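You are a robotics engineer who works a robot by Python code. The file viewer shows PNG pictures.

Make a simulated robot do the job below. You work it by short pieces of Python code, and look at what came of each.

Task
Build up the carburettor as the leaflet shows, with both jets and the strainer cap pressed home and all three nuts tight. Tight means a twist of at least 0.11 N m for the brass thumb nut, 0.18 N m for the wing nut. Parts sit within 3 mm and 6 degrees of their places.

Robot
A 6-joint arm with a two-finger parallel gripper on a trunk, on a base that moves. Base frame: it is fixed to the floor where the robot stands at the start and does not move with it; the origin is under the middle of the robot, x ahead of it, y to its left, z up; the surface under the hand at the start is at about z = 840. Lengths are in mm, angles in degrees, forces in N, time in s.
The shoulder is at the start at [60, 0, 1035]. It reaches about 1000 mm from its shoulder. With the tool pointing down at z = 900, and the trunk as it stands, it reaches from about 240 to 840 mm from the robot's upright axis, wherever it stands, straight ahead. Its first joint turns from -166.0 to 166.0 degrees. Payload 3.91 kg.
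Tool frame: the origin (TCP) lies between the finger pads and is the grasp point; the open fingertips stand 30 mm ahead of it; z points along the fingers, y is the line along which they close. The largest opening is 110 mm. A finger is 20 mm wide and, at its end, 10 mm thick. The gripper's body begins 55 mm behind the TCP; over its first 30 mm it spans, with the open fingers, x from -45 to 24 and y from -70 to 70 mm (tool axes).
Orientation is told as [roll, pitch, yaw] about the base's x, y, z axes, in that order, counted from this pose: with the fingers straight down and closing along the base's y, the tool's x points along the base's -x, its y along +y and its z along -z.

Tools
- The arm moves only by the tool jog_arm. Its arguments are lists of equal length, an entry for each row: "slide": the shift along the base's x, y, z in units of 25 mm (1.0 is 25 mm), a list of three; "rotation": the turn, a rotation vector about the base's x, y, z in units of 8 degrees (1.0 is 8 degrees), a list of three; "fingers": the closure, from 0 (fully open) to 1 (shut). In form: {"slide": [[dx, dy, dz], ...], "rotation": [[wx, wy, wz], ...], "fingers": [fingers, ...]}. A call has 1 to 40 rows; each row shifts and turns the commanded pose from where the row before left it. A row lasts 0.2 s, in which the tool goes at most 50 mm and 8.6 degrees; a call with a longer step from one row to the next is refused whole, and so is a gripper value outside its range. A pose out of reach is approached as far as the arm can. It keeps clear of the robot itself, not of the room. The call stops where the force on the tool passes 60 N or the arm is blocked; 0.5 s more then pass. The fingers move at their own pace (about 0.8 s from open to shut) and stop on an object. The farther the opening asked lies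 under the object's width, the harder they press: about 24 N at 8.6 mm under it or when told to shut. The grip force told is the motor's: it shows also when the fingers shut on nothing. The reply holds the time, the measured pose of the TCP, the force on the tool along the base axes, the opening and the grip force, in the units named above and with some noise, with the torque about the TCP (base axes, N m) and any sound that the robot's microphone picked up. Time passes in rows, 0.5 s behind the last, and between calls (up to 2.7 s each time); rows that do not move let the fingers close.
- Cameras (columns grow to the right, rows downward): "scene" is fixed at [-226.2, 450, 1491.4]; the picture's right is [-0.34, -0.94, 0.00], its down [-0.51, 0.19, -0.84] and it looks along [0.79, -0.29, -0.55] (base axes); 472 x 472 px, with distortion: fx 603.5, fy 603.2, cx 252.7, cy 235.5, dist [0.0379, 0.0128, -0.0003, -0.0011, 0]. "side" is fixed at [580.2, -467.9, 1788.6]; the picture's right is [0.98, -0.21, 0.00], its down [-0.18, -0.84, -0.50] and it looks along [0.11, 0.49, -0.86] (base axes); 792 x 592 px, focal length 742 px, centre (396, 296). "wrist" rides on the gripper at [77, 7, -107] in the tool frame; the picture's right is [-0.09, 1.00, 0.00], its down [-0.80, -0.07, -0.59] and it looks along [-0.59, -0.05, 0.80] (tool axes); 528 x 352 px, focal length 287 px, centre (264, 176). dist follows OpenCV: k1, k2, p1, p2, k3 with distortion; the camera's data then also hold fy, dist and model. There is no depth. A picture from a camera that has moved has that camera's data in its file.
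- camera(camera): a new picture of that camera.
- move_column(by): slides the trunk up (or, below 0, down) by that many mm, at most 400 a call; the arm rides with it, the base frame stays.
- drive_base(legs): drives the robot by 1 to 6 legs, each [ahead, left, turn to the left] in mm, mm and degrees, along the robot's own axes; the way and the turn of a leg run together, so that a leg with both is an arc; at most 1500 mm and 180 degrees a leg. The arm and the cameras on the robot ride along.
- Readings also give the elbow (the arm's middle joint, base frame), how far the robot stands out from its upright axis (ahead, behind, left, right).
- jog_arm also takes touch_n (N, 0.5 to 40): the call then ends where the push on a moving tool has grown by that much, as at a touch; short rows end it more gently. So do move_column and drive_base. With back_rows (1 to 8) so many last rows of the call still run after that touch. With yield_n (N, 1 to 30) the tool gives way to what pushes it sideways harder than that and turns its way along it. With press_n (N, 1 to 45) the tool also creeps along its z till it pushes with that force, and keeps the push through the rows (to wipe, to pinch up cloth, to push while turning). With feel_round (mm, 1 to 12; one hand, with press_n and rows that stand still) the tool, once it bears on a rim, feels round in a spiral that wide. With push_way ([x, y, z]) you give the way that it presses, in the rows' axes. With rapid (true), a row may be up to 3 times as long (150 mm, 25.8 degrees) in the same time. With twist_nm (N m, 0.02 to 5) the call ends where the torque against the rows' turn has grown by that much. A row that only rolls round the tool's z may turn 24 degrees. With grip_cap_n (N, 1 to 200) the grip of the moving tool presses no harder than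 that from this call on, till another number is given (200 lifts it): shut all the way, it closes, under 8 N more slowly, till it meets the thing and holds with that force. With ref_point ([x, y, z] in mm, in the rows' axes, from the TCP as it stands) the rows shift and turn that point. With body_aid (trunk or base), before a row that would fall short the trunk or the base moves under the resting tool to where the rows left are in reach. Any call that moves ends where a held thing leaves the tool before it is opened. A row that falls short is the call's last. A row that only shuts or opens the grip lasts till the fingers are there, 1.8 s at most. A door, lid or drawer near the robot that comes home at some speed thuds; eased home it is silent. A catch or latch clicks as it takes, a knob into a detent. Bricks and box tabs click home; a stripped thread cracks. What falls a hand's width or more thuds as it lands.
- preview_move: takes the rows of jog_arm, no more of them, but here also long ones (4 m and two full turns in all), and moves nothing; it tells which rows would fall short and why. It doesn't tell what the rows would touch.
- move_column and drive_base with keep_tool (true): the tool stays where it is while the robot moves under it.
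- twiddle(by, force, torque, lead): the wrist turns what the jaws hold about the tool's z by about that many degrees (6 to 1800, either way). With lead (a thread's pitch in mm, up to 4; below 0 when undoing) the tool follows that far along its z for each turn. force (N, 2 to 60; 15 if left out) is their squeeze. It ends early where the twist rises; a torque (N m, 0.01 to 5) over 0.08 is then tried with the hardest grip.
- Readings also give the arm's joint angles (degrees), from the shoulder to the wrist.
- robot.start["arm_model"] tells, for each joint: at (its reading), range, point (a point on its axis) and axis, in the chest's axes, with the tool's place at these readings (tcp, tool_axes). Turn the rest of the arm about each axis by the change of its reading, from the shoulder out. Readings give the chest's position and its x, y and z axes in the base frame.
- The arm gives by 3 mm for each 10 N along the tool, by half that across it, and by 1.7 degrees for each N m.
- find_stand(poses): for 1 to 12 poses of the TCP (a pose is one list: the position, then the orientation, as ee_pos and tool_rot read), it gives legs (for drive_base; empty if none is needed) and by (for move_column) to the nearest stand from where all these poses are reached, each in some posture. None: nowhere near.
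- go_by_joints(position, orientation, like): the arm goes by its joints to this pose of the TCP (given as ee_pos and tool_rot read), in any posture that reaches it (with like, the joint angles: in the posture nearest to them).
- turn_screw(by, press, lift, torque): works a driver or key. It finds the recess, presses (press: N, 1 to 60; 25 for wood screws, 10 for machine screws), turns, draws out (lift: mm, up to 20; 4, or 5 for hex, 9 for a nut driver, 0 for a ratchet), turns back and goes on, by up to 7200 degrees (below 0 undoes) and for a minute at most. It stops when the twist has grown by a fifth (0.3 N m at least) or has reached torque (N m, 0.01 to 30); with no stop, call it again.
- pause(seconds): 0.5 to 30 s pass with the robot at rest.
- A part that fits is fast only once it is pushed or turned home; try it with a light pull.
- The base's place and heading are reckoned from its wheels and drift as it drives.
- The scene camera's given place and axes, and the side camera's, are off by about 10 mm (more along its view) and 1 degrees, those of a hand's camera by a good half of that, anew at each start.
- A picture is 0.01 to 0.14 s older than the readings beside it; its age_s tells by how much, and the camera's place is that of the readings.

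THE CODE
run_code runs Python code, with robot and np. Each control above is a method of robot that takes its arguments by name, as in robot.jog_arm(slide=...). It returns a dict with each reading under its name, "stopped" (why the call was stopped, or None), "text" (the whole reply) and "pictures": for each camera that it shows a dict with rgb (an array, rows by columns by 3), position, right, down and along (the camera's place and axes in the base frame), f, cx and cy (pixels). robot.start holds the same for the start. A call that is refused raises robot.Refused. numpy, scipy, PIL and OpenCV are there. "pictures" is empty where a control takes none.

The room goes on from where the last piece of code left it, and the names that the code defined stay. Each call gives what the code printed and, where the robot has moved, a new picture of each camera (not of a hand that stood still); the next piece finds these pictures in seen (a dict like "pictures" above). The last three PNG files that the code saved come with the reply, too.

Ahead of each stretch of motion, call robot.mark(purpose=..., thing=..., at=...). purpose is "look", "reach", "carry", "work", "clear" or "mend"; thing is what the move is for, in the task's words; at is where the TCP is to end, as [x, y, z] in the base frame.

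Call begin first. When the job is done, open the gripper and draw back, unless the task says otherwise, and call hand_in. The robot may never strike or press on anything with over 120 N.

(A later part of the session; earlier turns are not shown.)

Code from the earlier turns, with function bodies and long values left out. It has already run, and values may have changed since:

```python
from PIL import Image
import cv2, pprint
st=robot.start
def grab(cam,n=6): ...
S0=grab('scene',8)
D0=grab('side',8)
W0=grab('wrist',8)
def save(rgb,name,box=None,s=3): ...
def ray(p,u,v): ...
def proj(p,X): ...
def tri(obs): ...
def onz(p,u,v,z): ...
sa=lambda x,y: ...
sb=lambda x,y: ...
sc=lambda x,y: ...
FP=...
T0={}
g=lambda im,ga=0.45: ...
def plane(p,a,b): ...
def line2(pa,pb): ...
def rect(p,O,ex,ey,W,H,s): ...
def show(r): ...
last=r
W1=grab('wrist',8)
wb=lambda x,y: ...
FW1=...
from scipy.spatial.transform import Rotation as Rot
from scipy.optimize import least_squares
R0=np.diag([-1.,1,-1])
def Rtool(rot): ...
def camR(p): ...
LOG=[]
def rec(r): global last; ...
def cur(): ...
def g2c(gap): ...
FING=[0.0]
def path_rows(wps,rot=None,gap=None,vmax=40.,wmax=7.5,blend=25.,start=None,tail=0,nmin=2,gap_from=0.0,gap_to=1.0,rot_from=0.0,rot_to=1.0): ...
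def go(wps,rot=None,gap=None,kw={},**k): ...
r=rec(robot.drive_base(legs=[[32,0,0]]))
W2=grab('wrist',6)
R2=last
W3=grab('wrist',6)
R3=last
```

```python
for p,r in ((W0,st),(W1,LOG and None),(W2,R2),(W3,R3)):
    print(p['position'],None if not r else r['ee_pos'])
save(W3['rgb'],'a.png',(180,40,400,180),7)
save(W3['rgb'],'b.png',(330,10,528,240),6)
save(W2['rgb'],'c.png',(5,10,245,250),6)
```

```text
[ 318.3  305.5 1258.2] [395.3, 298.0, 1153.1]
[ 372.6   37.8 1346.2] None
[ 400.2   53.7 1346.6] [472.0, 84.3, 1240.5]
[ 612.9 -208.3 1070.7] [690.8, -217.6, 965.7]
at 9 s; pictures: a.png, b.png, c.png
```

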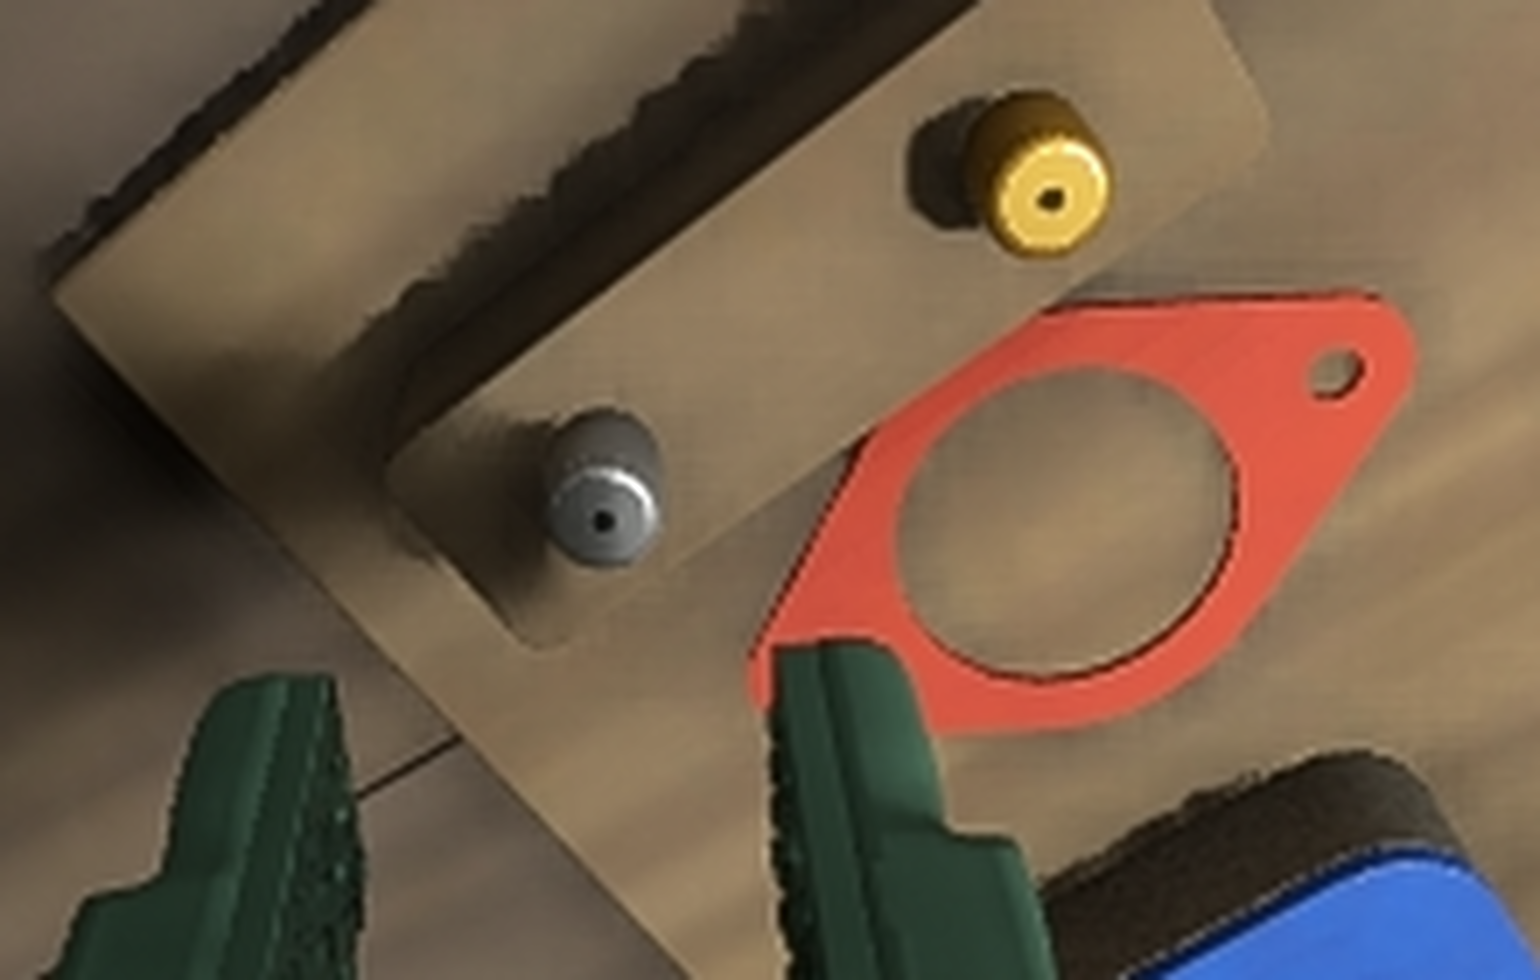

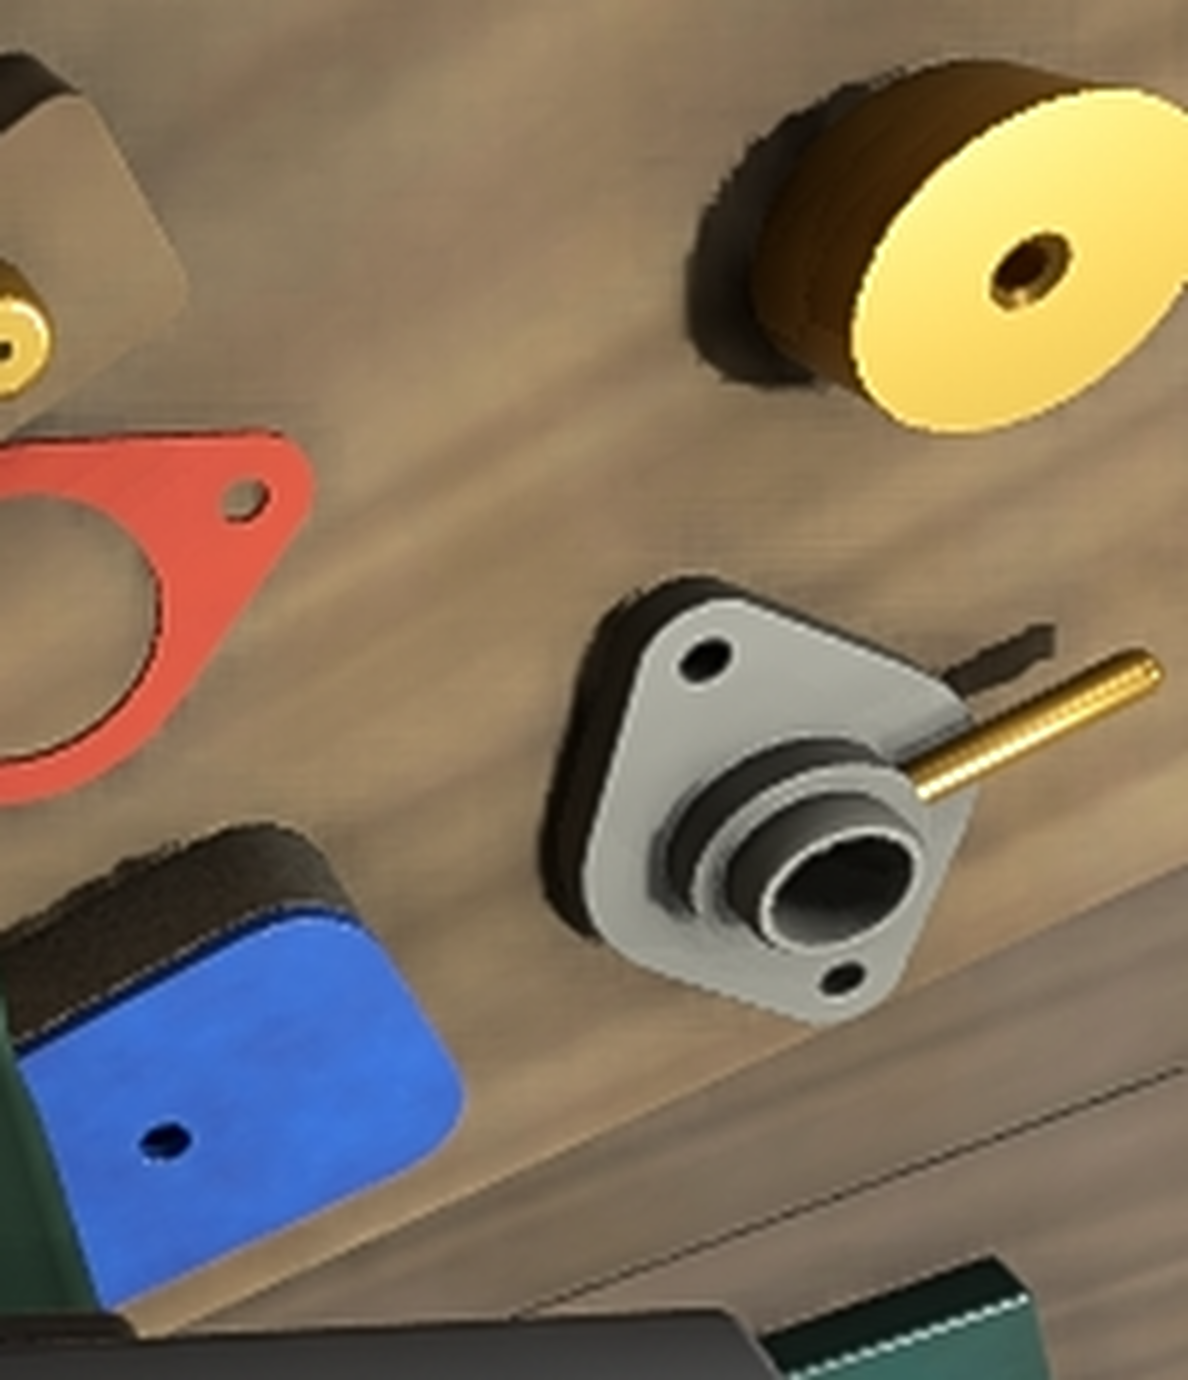

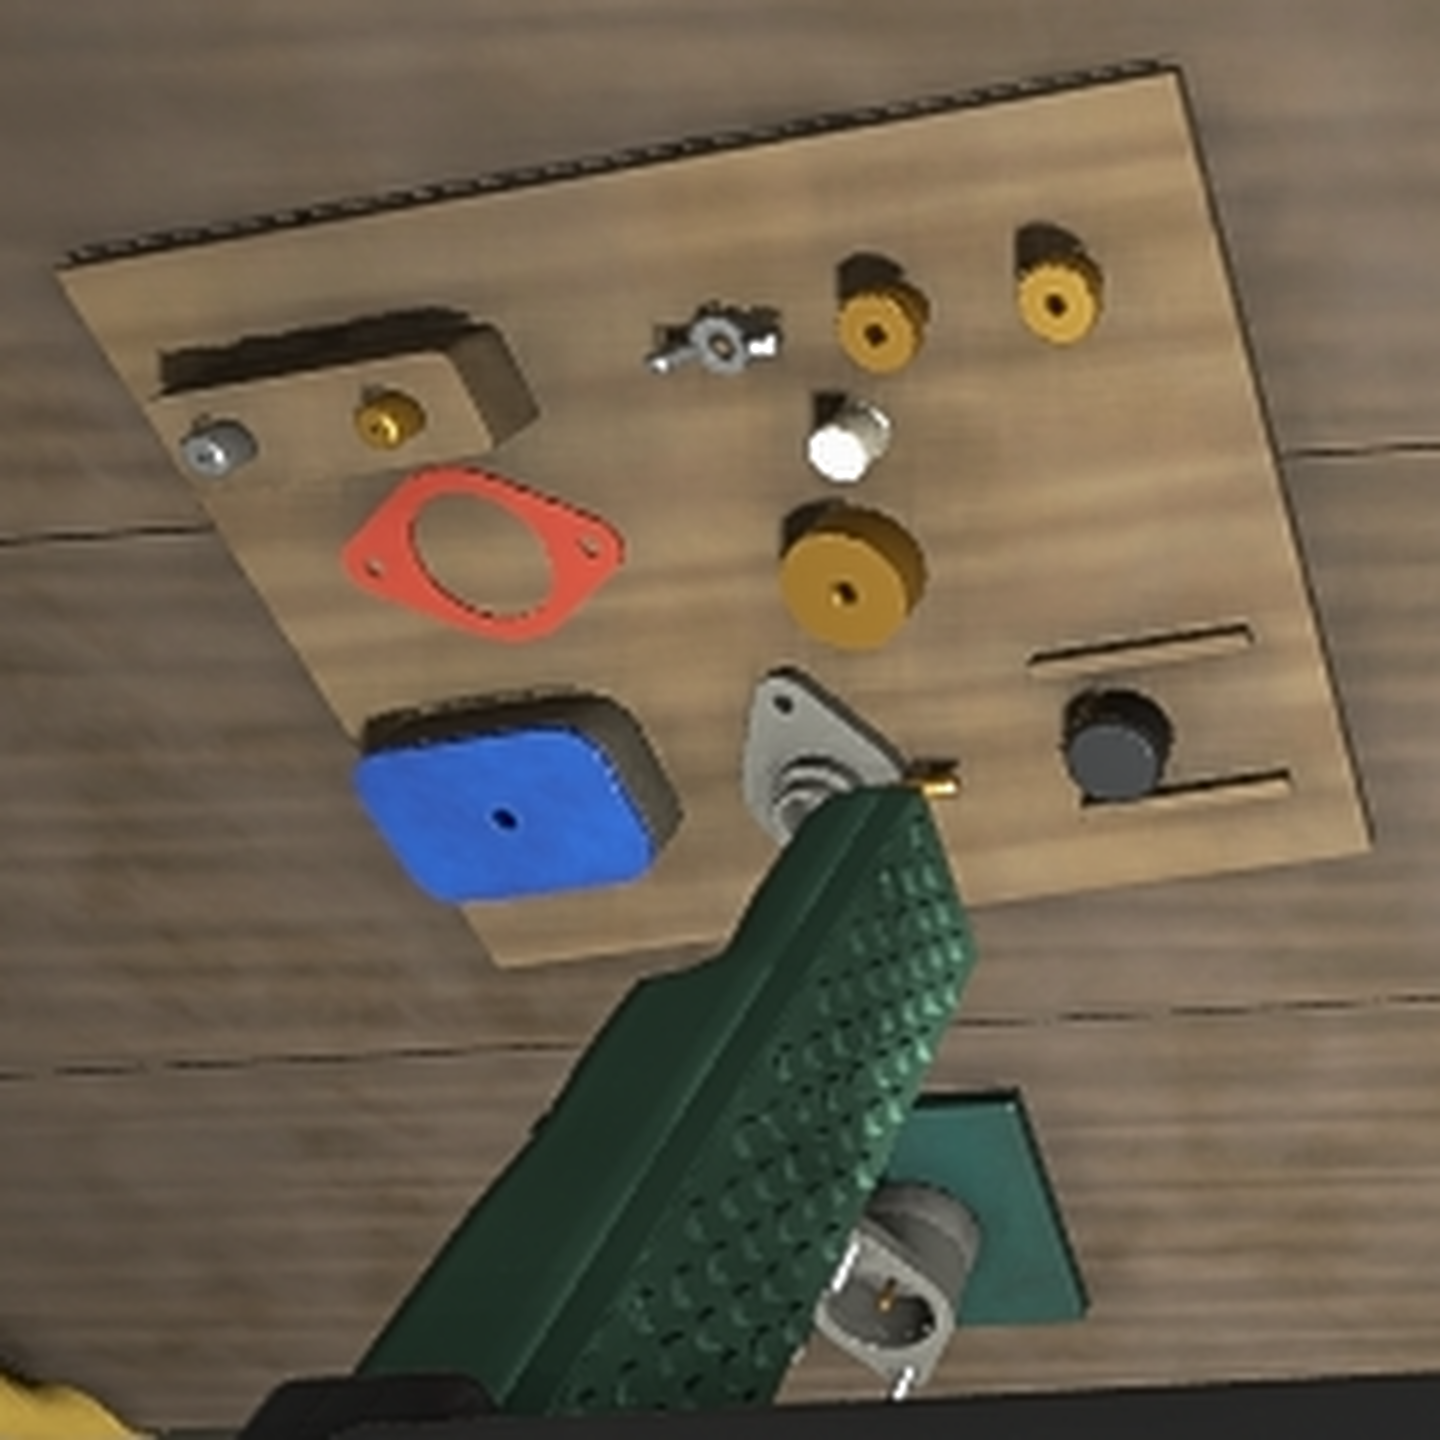

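```python
Mn=R0.T@camR(W0)          # nominal camera axes in the tool frame
mn=np.array([77.,7.,-105.4])
def toolpose(p):
    Rt=camR(p)@Mn.T; return np.array(p['position'])-Rt@mn, Rt
def rpy(Rt): return Rot.from_matrix(Rt@R0.T).as_euler('xyz',degrees=True)
VIEW={'S':S0,'D':D0,'W0':W0,'W1':W1,'W2':W2,'W3':W3}
OBS=[]  # (view, point, u, v, sigma)
for k,(a,b) in FP.items():
    OBS+= [('S',k,*a,.4),('D',k,*b,.35)]
OBS+=[('S','studFtop',*sa(179,152),.5),('D','studFtop',*sb(645,119),.5),('S','pintop',*sa(248,238),.5),('D','pintop',*sb(505,277),.4)]
for k,uv in FW1.items(): OBS.append(('W1',k,*uv,.4))
def addobs(view,org,s,d,sig=.35):
    for k,(x,y) in d.items(): OBS.append((view,k,org[0]+x/s,org[1]+y/s,sig))
addobs('W2',(5,10),6,{'tray_c1':(1373,849),'tray_c2':(1177,76),'tray_c3':(56,273),'tray_c4':(499,967),'nutA':(1056,304),'nutB':(875,334),'strainer':(835,454),'float':(843,595),'cap':(1112,762),'filter':(504,819),'gask1':(588,545),'gask2':(374,568),'jetB':(379,428),'jetS':(206,457),'pl1':(1019,1103),'lidh2':(783,703),'pl2':(1086,1318)})
addobs('W3',(180,40),7,{'jetS':(604,521),'jetB':(1051,199),'gask1':(1336,375),'tray_c3':(52,292)},.3)
addobs('W3',(330,10),6,{'float':(1031,270),'lidh2':(706,660),'lidh1':(842,978),'lidtop':(841,887),'filter':(165,1141),'pl1':(1029,1297)},.3)
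addobs('W0',(0,110),7,{'tray_c2':(541,110),'tray_c1':(1320,712),'nutA':(559,398),'nutB':(445,502),'strainer':(513,615),'gask1':(443,765),'gask2':(313,860),'jetB':(145,781),'jetS':(55,866)},.5)
# fingers in the hand camera: (tool xyz, u, v)
FOB=[((10,-1,32.7),227.6,136.4),((10,1,32.7),290.3,132.4),((10,-1,109.6),158.0,141.3),((10,1,109.6),362.2,128.0),((-10,-1,109.6),167.8,168.3),((-10,1,109.6),358.5,156.3)]
EXTRA=[]   # extra residual functions f(pts)->list
CAL={}
def adj(p,dr,dp):
    q=dict(p);Rc=camR(p);q['position']=np.array(p['position'])+Rc@dp;Rn=Rc@Rot.from_rotvec(np.radians(dr)).as_matrix()
    q['right'],q['down'],q['along']=Rn.T;return q
def drift(p,d):
    q=dict(p);Rz=Rot.from_euler('z',d[2],degrees=True).as_matrix();c=np.array([700,-50,0.])
    q['position']=Rz@(np.array(p['position'])-c)+c+[d[0],d[1],0]
    for k in('right','down','along'):q[k]=Rz@np.array(p[k])
    return q
TOOLCAM={'position':mn,'right':Mn[:,0],'down':Mn[:,1],'along':Mn[:,2],'f':286.8,'cx':264.,'cy':176.}
PT={k:v+[9,-2,0] for k,v in T0.items()}
def cams_from(x):
    C={}
    for k,p in VIEW.items():
        if k=='S':C[k]=adj(p,x[6:9],x[9:12])
        elif k=='D':C[k]=adj(p,x[12:15],x[15:18])
        else:
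            q=adj(p,x[0:3],x[3:6]);q['f']=p['f']*(1+x[27]/100)
            if k=='W0':q=drift(q,x[18:21])
            if k=='W1':q=drift(q,x[21:24])
            C[k]=q
    return C
NP_=28
PRI=np.array([.6]*3+[5,5,8]+[1.2]*3+[15,15,25]+[1.2]*3+[15,15,25]+[12,12,1]+[1,1,.1]+[1,1,1]+[.3])
XC=np.zeros(NP_)
def BA(verbose=True):
    global XC,PT
    names=sorted({o[1] for o in OBS});C=cams_from(XC)
    for k in names:
        if k not in PT: PT[k]=tri([(C[o[0]],o[2],o[3]) for o in OBS if o[1]==k])[0]
    ix={k:i for i,k in enumerate(names)};byv={}
    for o in OBS:byv.setdefault(o[0],[]).append(o)
    byv={v:(np.array([ix[o[1]] for o in L]),np.array([o[2:4] for o in L]),np.array([o[4] for o in L])) for v,L in byv.items()}
    def res(x):
        C=cams_from(x);Pn=x[NP_:].reshape(-1,3);r=[]
        for v,(i,uv,s) in byv.items(): r.append(((proj(C[v],Pn[i])-uv)/s[:,None]).ravel())
        tc=adj(TOOLCAM,x[0:3],x[3:6]);tc['f']*=1+x[27]/100
        for (fx,sg,gp),u,v in FOB: r.append((proj(tc,[np.sign(fx)*(10+x[24]),sg*(gp/2+x[25]),30+x[26]])[0]-[u,v])/.5)
        r.append(x[:NP_]/PRI)
        d={k:Pn[ix[k]] for k in names}
        for f in EXTRA:r.append(np.atleast_1d(f(d)))
        return np.concatenate(r)
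    s=least_squares(res,np.r_[XC,np.concatenate([PT[k] for k in names])],loss='soft_l1',f_scale=1.5,x_scale='jac')
    XC=s.x[:NP_];Pn=s.x[NP_:].reshape(-1,3);cov=np.linalg.pinv(s.jac.T@s.jac);sd=np.sqrt(np.diag(cov))
    for k in names:PT[k]=Pn[ix[k]]
    C=cams_from(XC);CAL.update(C);CAL['sd']={k:sd[NP_+3*ix[k]:NP_+3*ix[k]+3] for k in names}
    print('mount',XC[:6].round(2),sd[:6].round(2),'drift',XC[18:24].round(2),'fing',XC[24:].round(2),'cost',round(s.cost,1),'n',len(s.fun)-len(s.x))
    for o in OBS:
        e=proj(C[o[0]],PT[o[1]])[0]-o[2:4]
        if np.linalg.norm(e)>3*o[4]:print('  res',o[0],o[1],e.round(1))
    if verbose:
        for k in (names if verbose is True else verbose):print(k,PT[k].round(1),CAL['sd'][k].round(1))
def wc(p):
    q=adj(p,XC[0:3],XC[3:6]);q['f']=p['f']*(1+XC[27]/100);return q
EXTRA.append(lambda d:np.array([d['tray_c1'][2]-d['tray_c2'][2],d['tray_c2'][2]-d['tray_c3'][2],d['tray_c3'][2]-d['tray_c4'][2],d['pl1'][2]-d['pl2'][2],d['pl1'][2]-d['pl3'][2],d['holeBig'][2]-d['holeSm'][2],d['holeBig'][2]-d['venturi'][2],d['studNtop'][2]-d['studFtop'][2],d['nutA'][2]-d['nutB'][2],d['gask1'][2]-d['gask2'][2],d['lidh1'][2]-d['lidh2'][2]])/.4)
BA()
print(toolpose(W3)[0],rpy(toolpose(W3)[1]))
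```

```text
mount [-0.06  0.56 -0.53  0.61 -3.16 -5.95] [0.12 0.09 0.1  0.28 0.69 1.34] drift [ 6.   -5.93 -0.45 -1.46  0.47  0.04] fing [-0.9   0.63 -0.04  0.07] cost 43.0 n 154
  res D tray_c2 [ 0.  -1.2]
  res D pl1 [ 0.1 -1.3]
  res W1 pl1 [-1.4 -0. ]
cap [691.4  35.3 870.5] [1.1 0.5 1.7]
filter [ 789.2 -134.9  874.3] [0.9 0.4 1.6]
float [668.8 -52.5 871. ] [0.8 0.4 1.5]
gask1 [ 696.9 -129.1  851.1] [0.8 0.3 1.6]
gask2 [ 731.5 -187.8  850.9] [0.8 0.4 1.6]
holeBig [981.7 -19.5 894. ] [1.5 1.  1.8]
holeSm [955.4 -33.7 894.1] [1.4 0.9 1.8]
jetB [ 663.2 -170.2  889. ] [0.7 0.2 1.5]
jetS [ 690.9 -212.3  889.2] [0.7 0.2 1.6]
lidh1 [778.7 -27.6 857. ] [1.  0.6 1.5]
lidh2 [721.9 -65.2 857.1] [0.9 0.4 1.5]
lidtop [750.  -46.5 873.1] [1.  0.6 1.6]
nutA [560.7 -15.7 876.7] [0.8 0.5 1.6]
nutB [588.3 -57.6 876.6] [0.8 0.5 1.6]
pintop [942.   22.3 891.6] [1.5 1.1 2. ]
pl1 [865.   41.7 846.5] [1.3 0.9 1.7]
pl2 [968.4  98.  846.3] [1.7 1.  1.7]
pl3 [ 954.7 -124.6  846.5] [1.4 0.9 1.7]
strainer [626.7 -61.5 873.5] [0.8 0.4 1.6]
studFtop [972.7  38.3 915.1] [1.6 1.1 1.8]
studNtop [913.    5.6 915. ] [1.3 0.9 1.8]
studtop [980.4 -48.1 931.9] [1.4 1.  1.9]
tray_c1 [700.8 124.4 847.1] [1.3 0.7 1.6]
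tray_c2 [502.2  -7.2 847.1] [0.9 0.7 1.6]
tray_c3 [ 677.8 -273.7  847.2] [0.7 0.3 1.6]
tray_c4 [ 877.  -142.   847.4] [1.1 0.6 1.6]
venturi [990.9 -66.9 893.9] [1.5 1.  1.8]
[ 690.23087077 -215.79055663  965.57632052] [-0.18595535 -0.18787114 -0.11002709]
at 9 s; pictures: none, as the robot has not moved
```

```python
def circ(c,r,z=None,nn=60):
    a=np.linspace(0,2*np.pi,nn);c=np.array(c,float)
    return np.stack([c[0]+r*np.cos(a),c[1]+r*np.sin(a),np.full(nn,c[2] if z is None else z)],1)
def overlay(p,name,box,s,curves=(),pts=(),gam=1.0):
    im=p['rgb'][max(box[1],0):box[3],max(box[0],0):box[2]]
    if gam!=1: im=(255*(im/255.)**gam).astype(np.uint8)
    im=cv2.resize(im,None,fx=s,fy=s,interpolation=cv2.INTER_CUBIC).copy()
    cols=[(0,255,0),(255,0,255),(0,255,255),(255,255,0),(255,80,0),(80,160,255)]
    for i,c in enumerate(curves):
        uv=(proj(p,c)-[max(box[0],0),max(box[1],0)])*s-.5
        cv2.polylines(im,[np.round(uv*16).astype(np.int32)],False,cols[i%6],1,cv2.LINE_AA,4)
    for X in pts:
        uv=(proj(p,X)[0]-[max(box[0],0),max(box[1],0)])*s-.5
        cv2.drawMarker(im,tuple(int(round(x)) for x in uv),(255,0,0),cv2.MARKER_CROSS,11,1)
    Image.fromarray(im).save(name)
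w=wc(W3)
overlay(w,'a.png',(240,45,350,130),12,[circ(PT['jetS'],5.5,888),circ(PT['jetS'],5.5,877),circ(PT['jetB'],5.5,888),circ(PT['jetB'],5.5,877)],gam=.7)
print(tri([(CAL['W2'],5+448/6,10+352/6),(CAL['W3'],330+75/6,10+92/6),(CAL['S'],*sa(1093,570))]))
# finger outline in the tool frame (plane x=+10)
tc=adj(TOOLCAM,XC[0:3],XC[3:6])
for x,y in [(772,647),(880,640),(915,690),(945,825),(1012,840),(1045,910)]:
    o,d=ray(tc,180+x/7,40+y/7);X=o+d*(9.5-o[0])/d[0];print((X-[0,32.7/2,0]).round(1))
for x,y in [(1000,560),(1040,683)]:
    o,d=ray(tc,x/3,y/3);X=o+d*(9.5-o[0])/d[0];print((X-[0,32.7/2,0]).round(1))
```

```text
(array([ 641.51947572, -161.2924862 ,  875.77529094]), [np.float64(0.5596902114174133), np.float64(0.27349961601659045), np.float64(0.37955882853722894)])
[ 9.5  0.6 29.2]
[ 9.5  8.9 29.2]
[ 9.5 10.5 21.2]
[ 9.5 10.1  3.1]
[ 9.5 14.1  0.8]
[ 9.5 14.7 -7.1]
[  9.5  14.2 -18.6]
[  9.5  14.4 -40.8]
at 9 s; pictures: a.png
```

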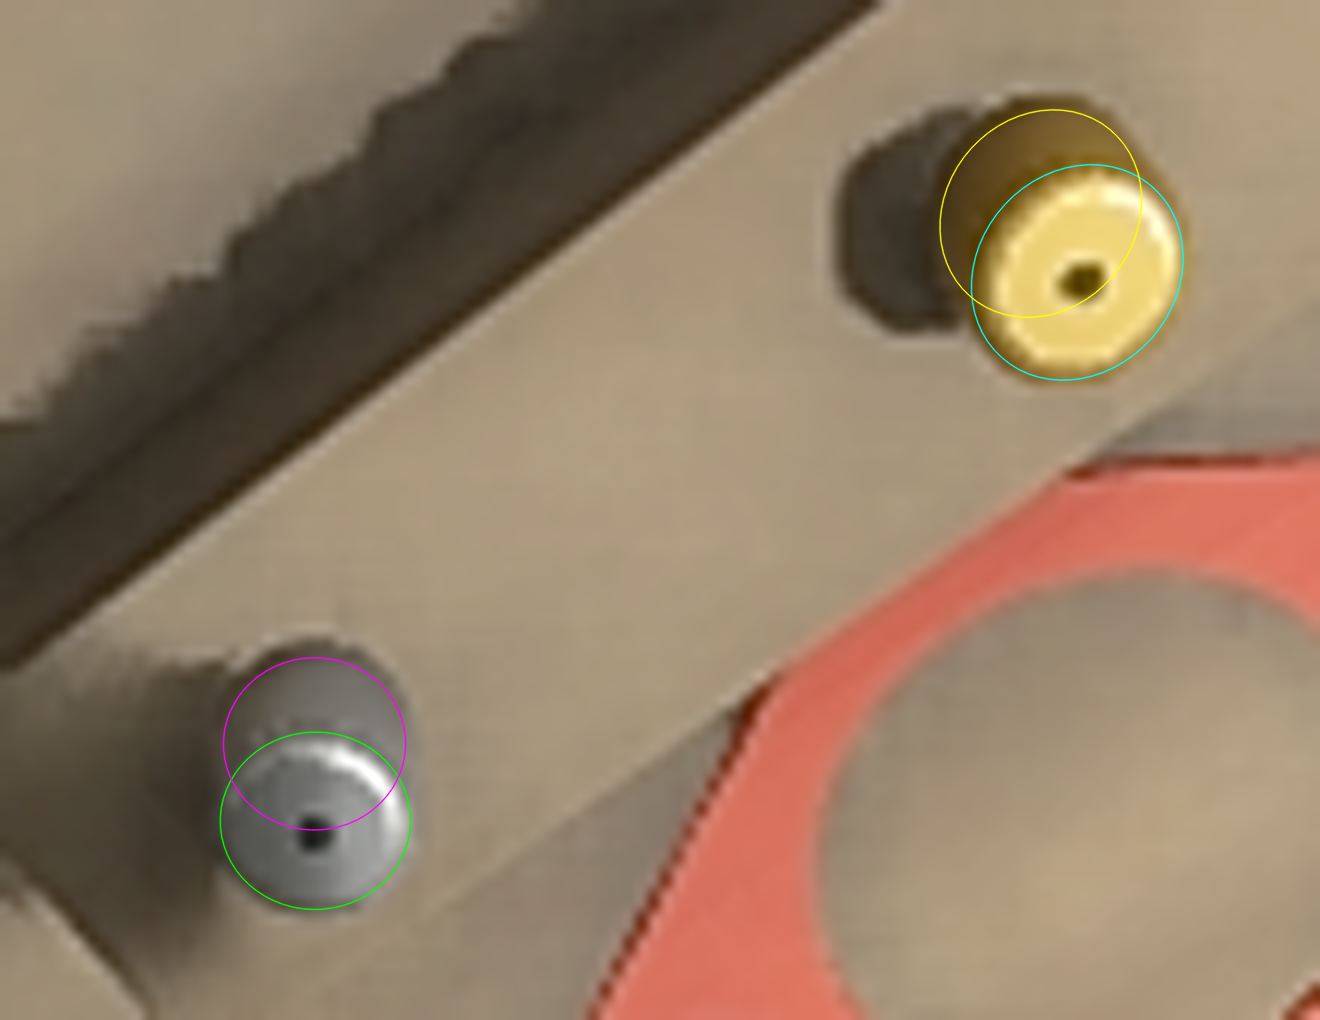

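```python
def wnow(nn=1):
    return grab('wrist',nn)
def cur():
    p,Rt=toolpose(wnow());return p,rpy(Rt)
def pose():
    p,r=cur();print('   pose',p.round(2),r.round(2));return p,r
robot.mark(purpose='reach',thing='silver jet',at=[691,-212,908.5])
go([[690.9,-212.3,935],[690.9,-212.3,908.5]],rot=0,gap=22,vmax=18);pose()
W4=wnow(6);w=wc(W4)
p,Rt=toolpose(W4)
overlay(w,'a.png',(215,110,315,200),12,[circ(PT['jetS'],5.5,888),circ(PT['jetS'],5.5,875)],pts=[PT['jetS']],gam=.7)
```

```text
{'stopped': None, 'clock': 10.8, 'ee_pos': [691.3, -213.6, 910.9], 'tool_rot': [0.0, 0.2, 0.2], 'contact_force': [-1.2, -1.0, 8.0], 'torque': [-0.12, 0.01, -0.03], 'finger_gap': 22.8, 'finger_force': 1.1}
    joint angles: [0.6, 45.4, 0.0, 108.3, 0.2, 26.3, 27.9] | joints allow a turn about the tool's z of: [140.0, -200.0]
   pose [ 690.88 -213.06  910.28] [0.11 0.08 0.26]
at 11 s; pictures: scene, wrist, side, a.png
```

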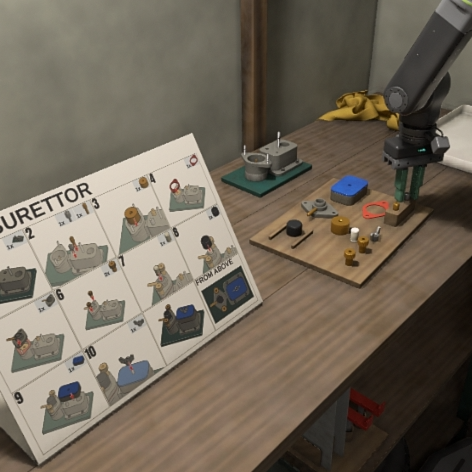

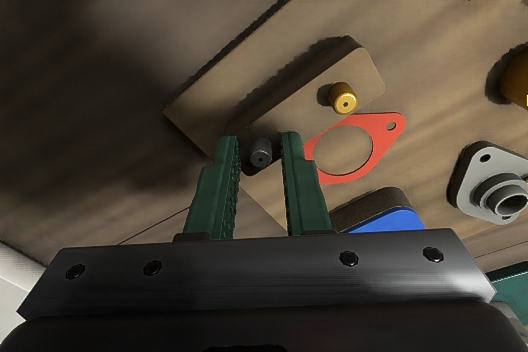

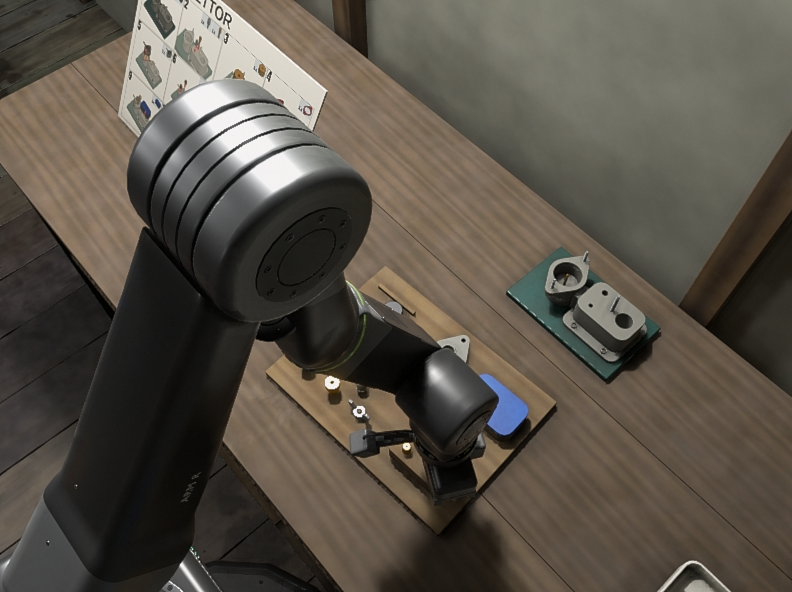

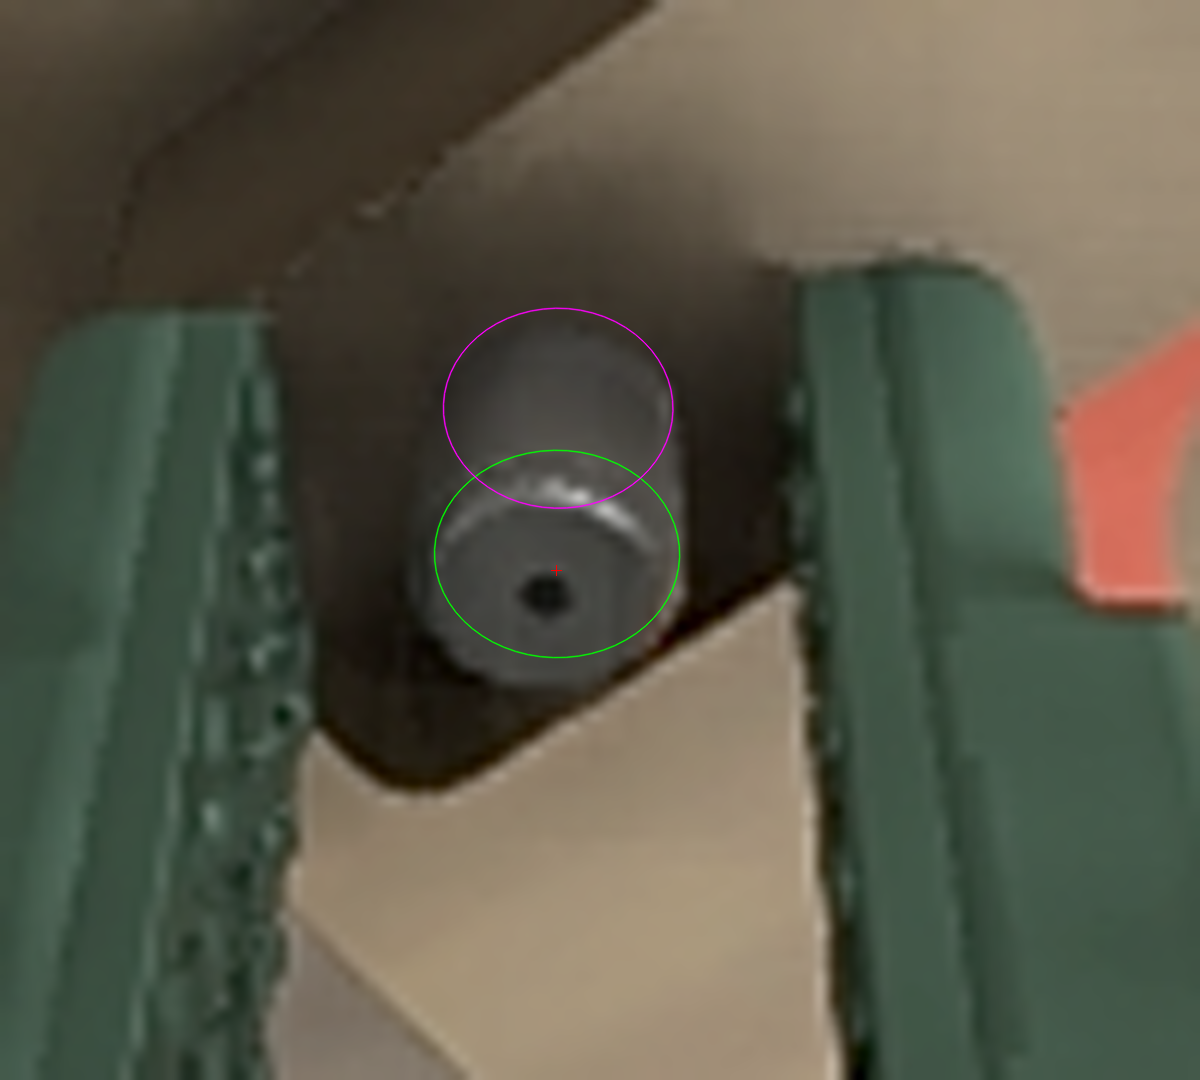

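```python
VIEW['W4']=W4
save(W4['rgb'],'a.png',(150,10,420,200),5)
save(W4['rgb'],'b.png',(400,110,528,260),7)
```

```text
at 11 s; pictures: a.png, b.png
```

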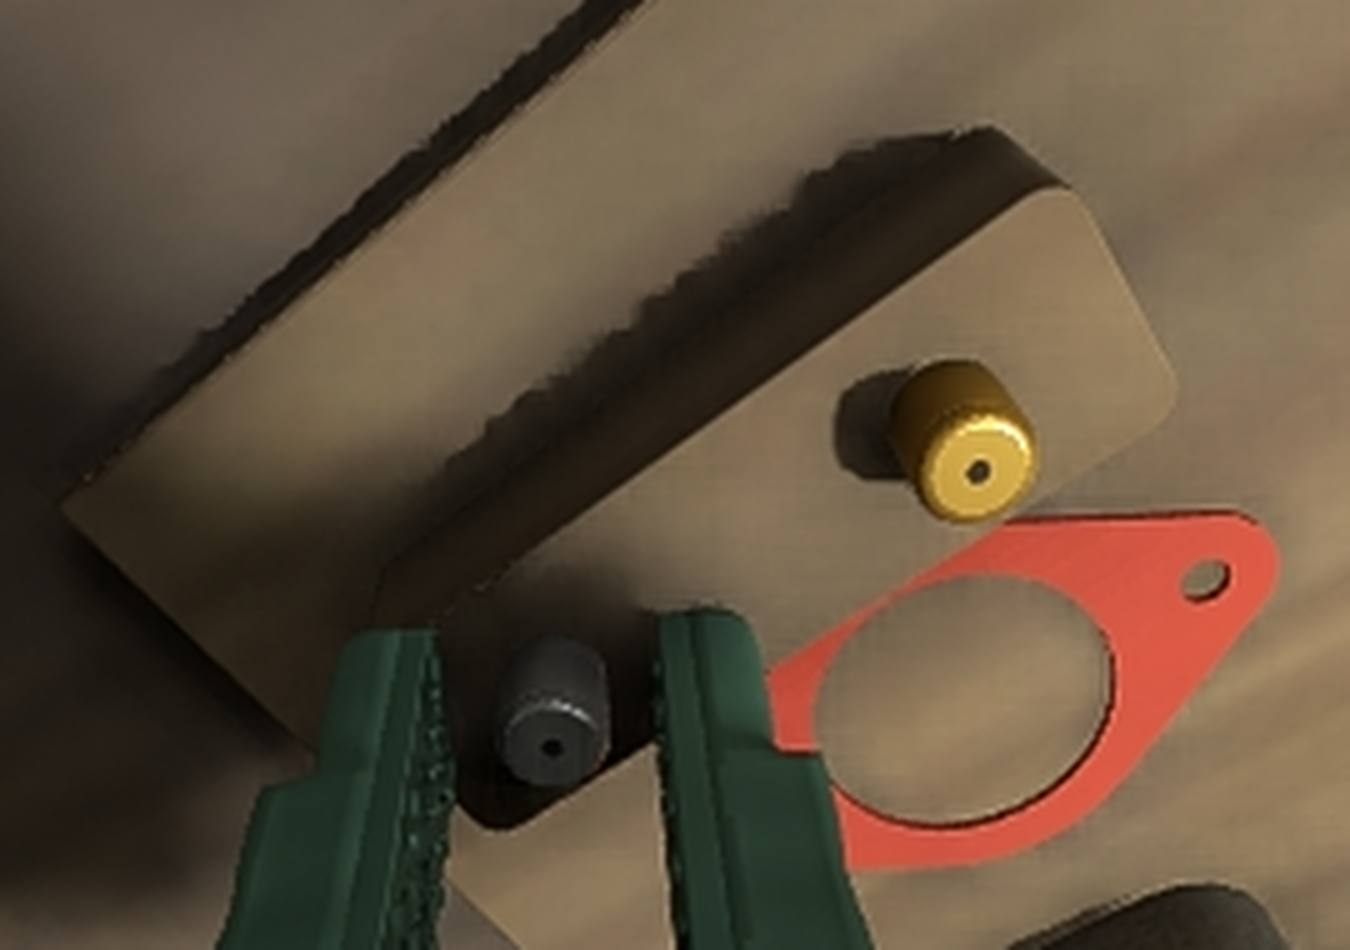

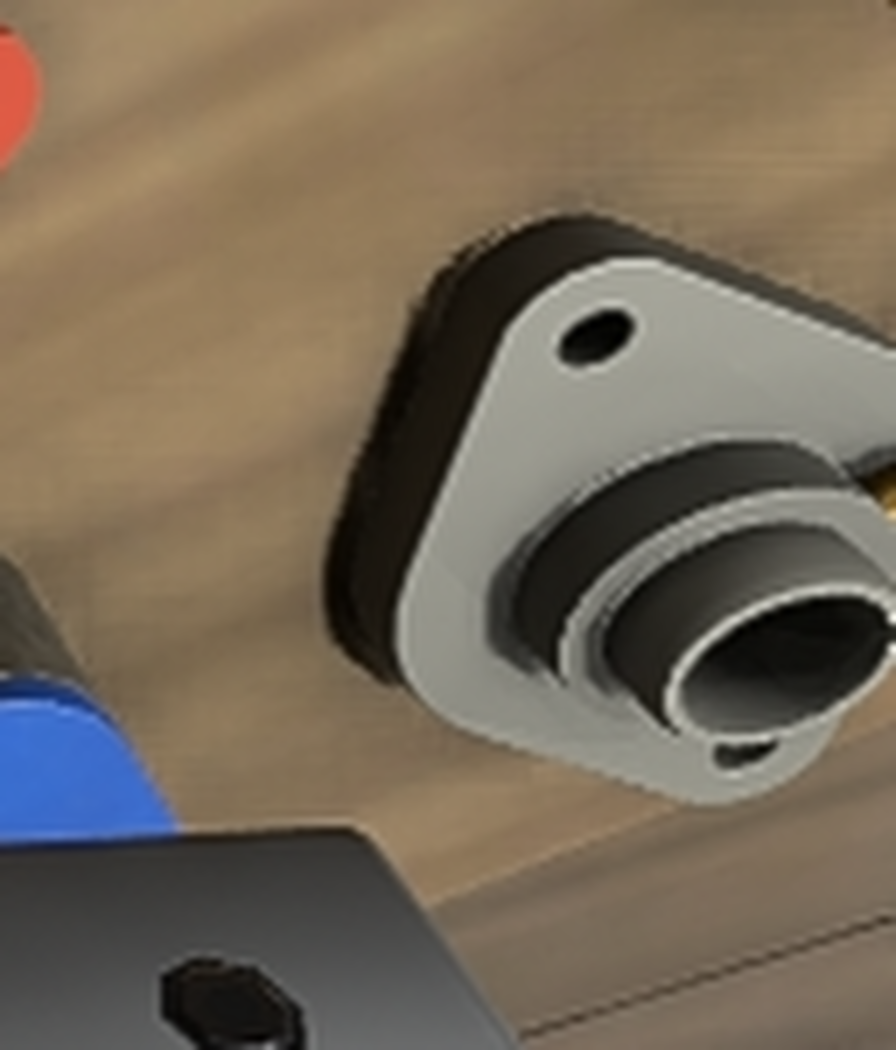

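```python
addobs('W4',(150,10),5,{'jetS':(553,746),'jetB':(978,472),'gask1':(1205,581),'tray_c3':(60,512),'blk':(1060,190)},.3)
addobs('W4',(400,110),7,{'lidh2':(596,337),'lidtop':(785,664)},.3)
OBS+=[('W3','blk',330+72/6,10+96/6,.5),('W2','blk',5+446/6,10+352/6,.5),('S','blk',*sa(1093,570),.6)]
FOB+=[((10,-1,22.8),150+435/5,10+630/5),((10,1,22.8),150+661/5,10+614/5)]
VD={}
SIGV=np.array([.06]*3+[.35]*3)
def BA(verbose=True,show_res=True):
    global XC,PT
    names=sorted({o[1] for o in OBS});C=cams_from(XC)
    for k in names:
        if k not in PT: PT[k]=tri([(C[o[0]],o[2],o[3]) for o in OBS if o[1]==k])[0]
    ix={k:i for i,k in enumerate(names)};byv={}
    for o in OBS:byv.setdefault(o[0],[]).append(o)
    byv={v:(np.array([ix[o[1]] for o in L]),np.array([o[2:4] for o in L]),np.array([o[4] for o in L])) for v,L in byv.items()}
    wv=[v for v in byv if v[0]=='W'];n0=NP_+6*len(wv)
    def cams(x):
        C=cams_from(x)
        for j,v in enumerate(wv):C[v]=adj(C[v],x[NP_+6*j:NP_+6*j+3],x[NP_+6*j+3:NP_+6*j+6])
        return C
    def res(x):
        C=cams(x);Pn=x[n0:].reshape(-1,3);r=[]
        for v,(i,uv,s) in byv.items(): r.append(((proj(C[v],Pn[i])-uv)/s[:,None]).ravel())
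        tc=adj(TOOLCAM,x[0:3],x[3:6]);tc['f']*=1+x[27]/100
        for (fx,sg,gp),u,v in FOB: r.append((proj(tc,[np.sign(fx)*(10+x[24]),sg*(gp/2+x[25]),30+x[26]])[0]-[u,v])/.5)
        r.append(x[:NP_]/PRI);r.append((x[NP_:n0].reshape(-1,6)/SIGV).ravel())
        d={k:Pn[ix[k]] for k in names}
        for f in EXTRA:r.append(np.atleast_1d(f(d)))
        return np.concatenate(r)
    s=least_squares(res,np.r_[XC,np.concatenate([VD.get(v,np.zeros(6)) for v in wv]),np.concatenate([PT[k] for k in names])],loss='soft_l1',f_scale=1.5,x_scale='jac',max_nfev=25)
    XC=s.x[:NP_];Pn=s.x[n0:].reshape(-1,3);cov=np.linalg.pinv(s.jac.T@s.jac);sd=np.sqrt(np.diag(cov))
    for j,v in enumerate(wv):VD[v]=s.x[NP_+6*j:NP_+6*j+6]
    for k in names:PT[k]=Pn[ix[k]]
    C=cams(s.x);CAL.update(C);CAL['sd']={k:sd[n0+3*ix[k]:n0+3*ix[k]+3] for k in names}
    print('mount',XC[:6].round(2),sd[:6].round(2),'drift',XC[18:24].round(2),'fing',XC[24:].round(2),'cost',round(s.cost,1),'n',len(s.fun)-len(s.x))
    for o in OBS:
        e=proj(C[o[0]],PT[o[1]])[0]-o[2:4]
        if show_res and np.linalg.norm(e)>3*o[4]:print('  res',o[0],o[1],e.round(1))
    if verbose:
        for k in (names if verbose is True else verbose):print(k,PT[k].round(1),CAL['sd'][k].round(1))
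BA(['blk','jetS','jetB','tray_c3','holeSm'])
PRI[26]=2.0
EXTRA.append(lambda d:(d['blk'][2]-880.3)/.5)
BA()
print({k:v.round(2) for k,v in VD.items()})
```

```text
mount [-0.02  0.54 -0.58  0.6  -2.98 -6.35] [0.13 0.1  0.11 0.31 0.7  1.26] drift [ 6.14 -6.23 -0.42 -0.65  0.16  0.05] fing [-0.86  0.79 -0.02 -0.04] cost 51.6 n 175
  res D tray_c2 [ 0.  -1.3]
  res D pl1 [ 0.1 -1.2]
  res W1 pl1 [-1.4  0. ]
blk [ 641.7 -162.   877.1] [0.7 0.4 1.6]
jetS [ 690.5 -212.6  890.7] [0.8 0.3 1.5]
jetB [ 662.8 -170.5  890.6] [0.7 0.3 1.5]
tray_c3 [ 677.7 -274.1  848.9] [0.7 0.5 1.5]
holeSm [954.4 -34.2 895.5] [1.5 1.  1.8]
mount [-0.02  0.54 -0.58  0.59 -1.59 -8.56] [0.13 0.1  0.11 0.31 0.79 0.97] drift [ 6.23 -6.5  -0.42 -0.61  0.13  0.05] fing [-0.84  0.87 -2.31 -0.03] cost 52.4 n 176
  res D tray_c2 [ 0.  -1.3]
  res D pl1 [ 0.1 -1.2]
  res W1 pl1 [-1.4  0. ]
blk [ 641.4 -162.1  880.2] [0.6 0.4 0.5]
cap [690.5  34.5 874.7] [1.  0.6 1.3]
filter [ 788.2 -135.2  878.5] [0.9 0.5 1.1]
float [668.  -53.1 875.1] [0.8 0.5 1. ]
gask1 [ 696.1 -129.6  855.2] [0.8 0.4 1. ]
gask2 [ 730.8 -188.2  855.2] [0.8 0.5 1. ]
holeBig [980.1 -20.  898.2] [1.5 1.  1.4]
holeSm [954.  -34.2 898.3] [1.4 1.  1.4]
jetB [ 662.6 -170.6  893.4] [0.7 0.3 1. ]
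jetS [ 690.2 -212.5  893.5] [0.7 0.3 1. ]
lidh1 [777.6 -28.2 861.2] [1.  0.6 1.1]
lidh2 [720.9 -65.7 861.3] [0.8 0.5 1. ]
lidtop [749.  -47.3 877.6] [0.9 0.6 1.1]
nutA [560.1 -16.4 880.9] [0.8 0.5 1.1]
nutB [587.7 -58.2 880.8] [0.8 0.5 1.1]
pintop [940.5  21.7 895.8] [1.5 1.1 1.8]
pl1 [863.6  40.9 850.8] [1.3 0.9 1.3]
pl2 [966.7  97.2 850.7] [1.7 1.1 1.4]
pl3 [ 953.3 -124.9  850.8] [1.4 1.  1.4]
strainer [626.  -62.1 877.7] [0.8 0.5 1.1]
studFtop [971.2  37.7 919.2] [1.6 1.2 1.5]
studNtop [911.7   5.  919.1] [1.3 0.9 1.5]
studtop [978.9 -48.5 936.1] [1.5 1.  1.6]
tray_c1 [699.7 123.4 851.5] [1.3 0.7 1.1]
tray_c2 [501.6  -7.9 851.6] [0.9 0.8 1.1]
tray_c3 [ 677.4 -274.   851.7] [0.7 0.5 1. ]
tray_c4 [ 875.7 -142.4  851.9] [1.2 0.7 1.1]
venturi [989.4 -67.3 898.2] [1.5 1.  1.5]
{'W1': array([ 0.03,  0.03, -0.  ,  0.04, -0.09,  0.02]), 'W2': array([-0.02, -0.01, -0.01, -0.09,  0.04,  0.07]), 'W3': array([-0.02,  0.01, -0.02, -0.13,  0.43, -0.46]), 'W0': array([-0.02, -0.02, -0.02, -0.  ,  0.06, -0.07]), 'W4': array([ 0.02,  0.  ,  0.04,  0.18, -0.41,  0.29])}
at 11 s; pictures: none, as the robot has not moved
```

```python
def rows(L,**kw):
    """L: list of (dx,dy,dz,dyaw,closure or None)"""
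    sl=[];ro=[];fg=[]
    for x in L:
        sl.append([x[0]/25,x[1]/25,x[2]/25]);ro.append([0,0,x[3]/8])
        if x[4] is not None:FING[0]=x[4]
        fg.append(float(FING[0]))
    r=rec(robot.jog_arm(slide=sl,rotation=ro,fingers=fg,**kw));show(r);return r
rows([(-.5,.4,3.5,0,None),(0,0,0,0,1.0),(0,0,0,0,None)]);pose()
W5=wnow(6)
save(W5['rgb'],'a.png',(215,110,315,200),10)
```

```text
{'stopped': None, 'clock': 12.1, 'ee_pos': [690.3, -212.7, 911.8], 'tool_rot': [0.0, 0.2, 0.2], 'contact_force': [-0.1, 0.0, -0.2], 'torque': [-0.01, 0.0, 0.0], 'finger_gap': 10.5, 'finger_force': 24.1}
    mean force: [0.3, 0.51, 0.02] | joint angles: [0.5, 45.1, 0.0, 108.4, 0.1, 26.5, 28.1] | joints allow a turn about the tool's z of: [140.0, -200.0]
   pose [ 691.25 -212.81  911.84] [0.08 0.04 0.18]
at 12 s; pictures: scene, wrist, side, a.png
```

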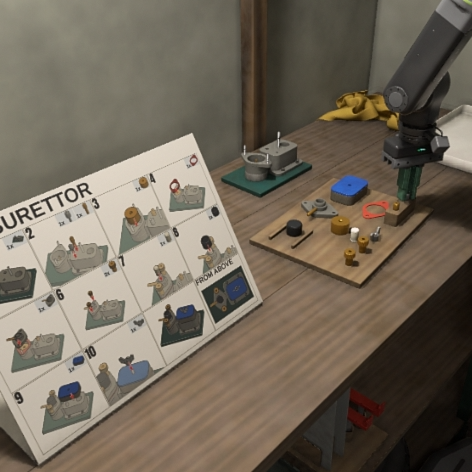

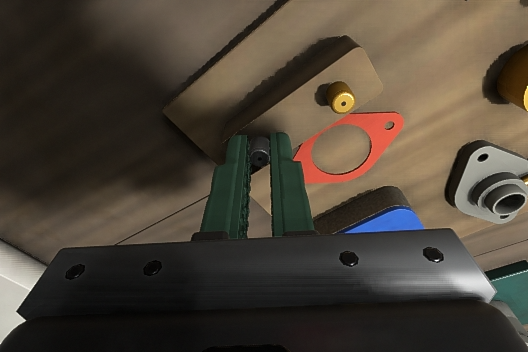

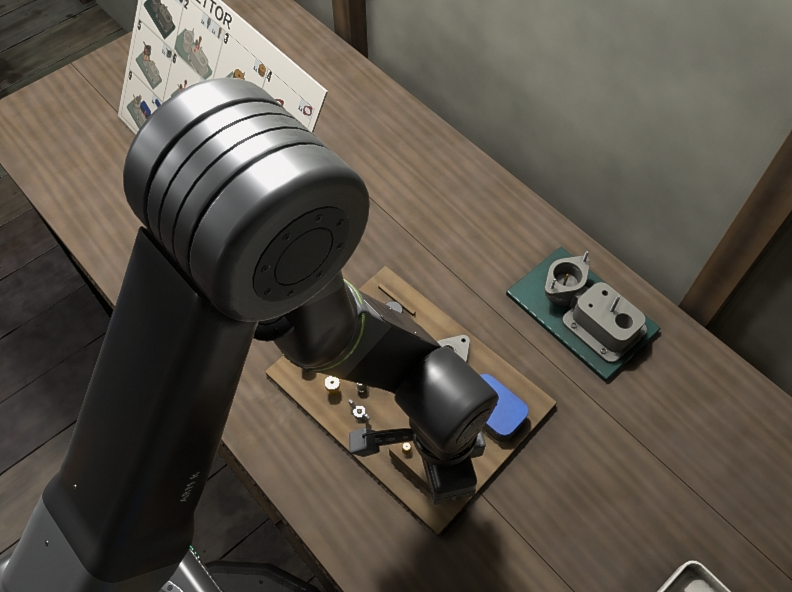

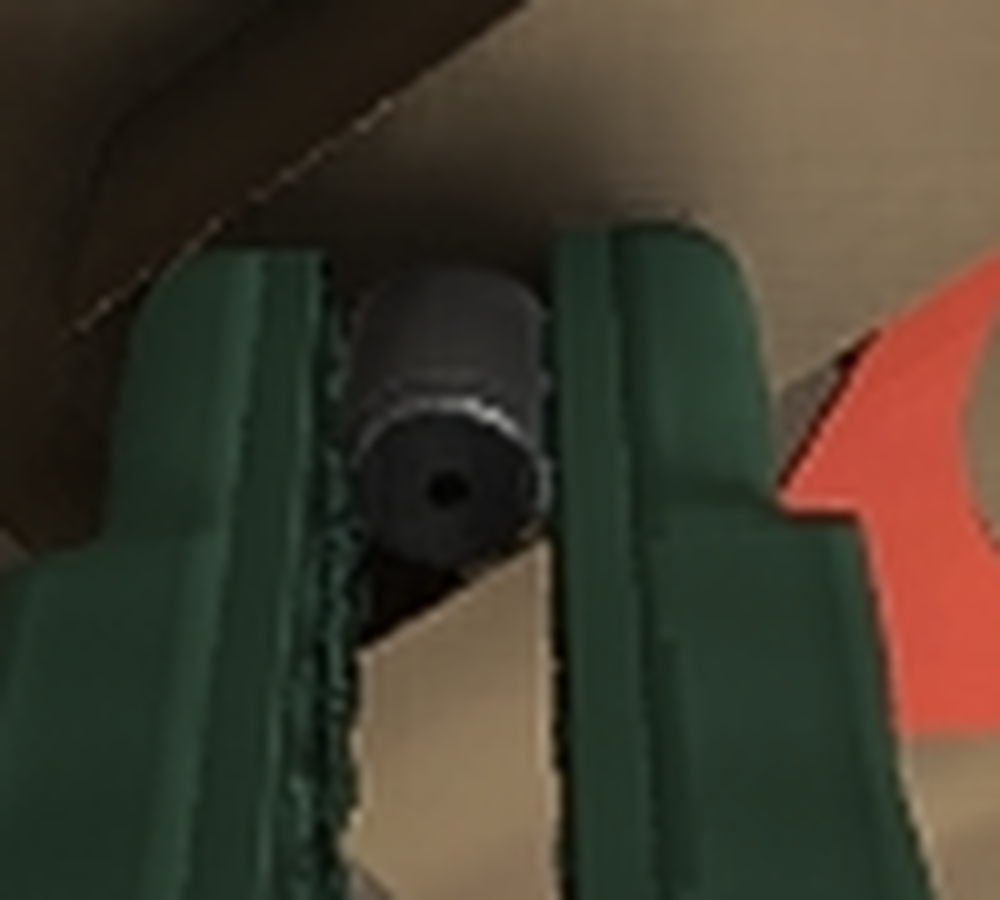

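```python
print(toolpose(W2)[0])
robot.mark(purpose='carry',thing='silver jet',at=[955,-34,930])
p,_=cur()
go([[p[0],p[1],985],[935,-47,1000],[955,-34.5,972]],rot=0,blend=35,vmax=42);pose()
W6=wnow(6)
save(W6['rgb'],'a.png',None,3)
save(W6['rgb'],'b.png',(200,80,330,190),10)
```

```text
[ 471.02148397   84.71147869 1241.19712719]
{'stopped': None, 'clock': 14.8, 'ee_pos': [957.3, -32.2, 972.0], 'tool_rot': [0.0, 0.2, 0.2], 'contact_force': [-0.5, -0.1, 0.0], 'torque': [0.0, 0.0, 0.0], 'finger_gap': 10.5, 'finger_force': 23.9}
    joint angles: [-2.1, 66.5, 0.0, 41.9, 0.0, 71.6, 30.8] | joints allow a turn about the tool's z of: [140.0, -200.0]
   pose [956.04 -33.62 973.03] [0.04 0.04 0.15]
at 15 s; pictures: scene, wrist, side, a.png, b.png
```

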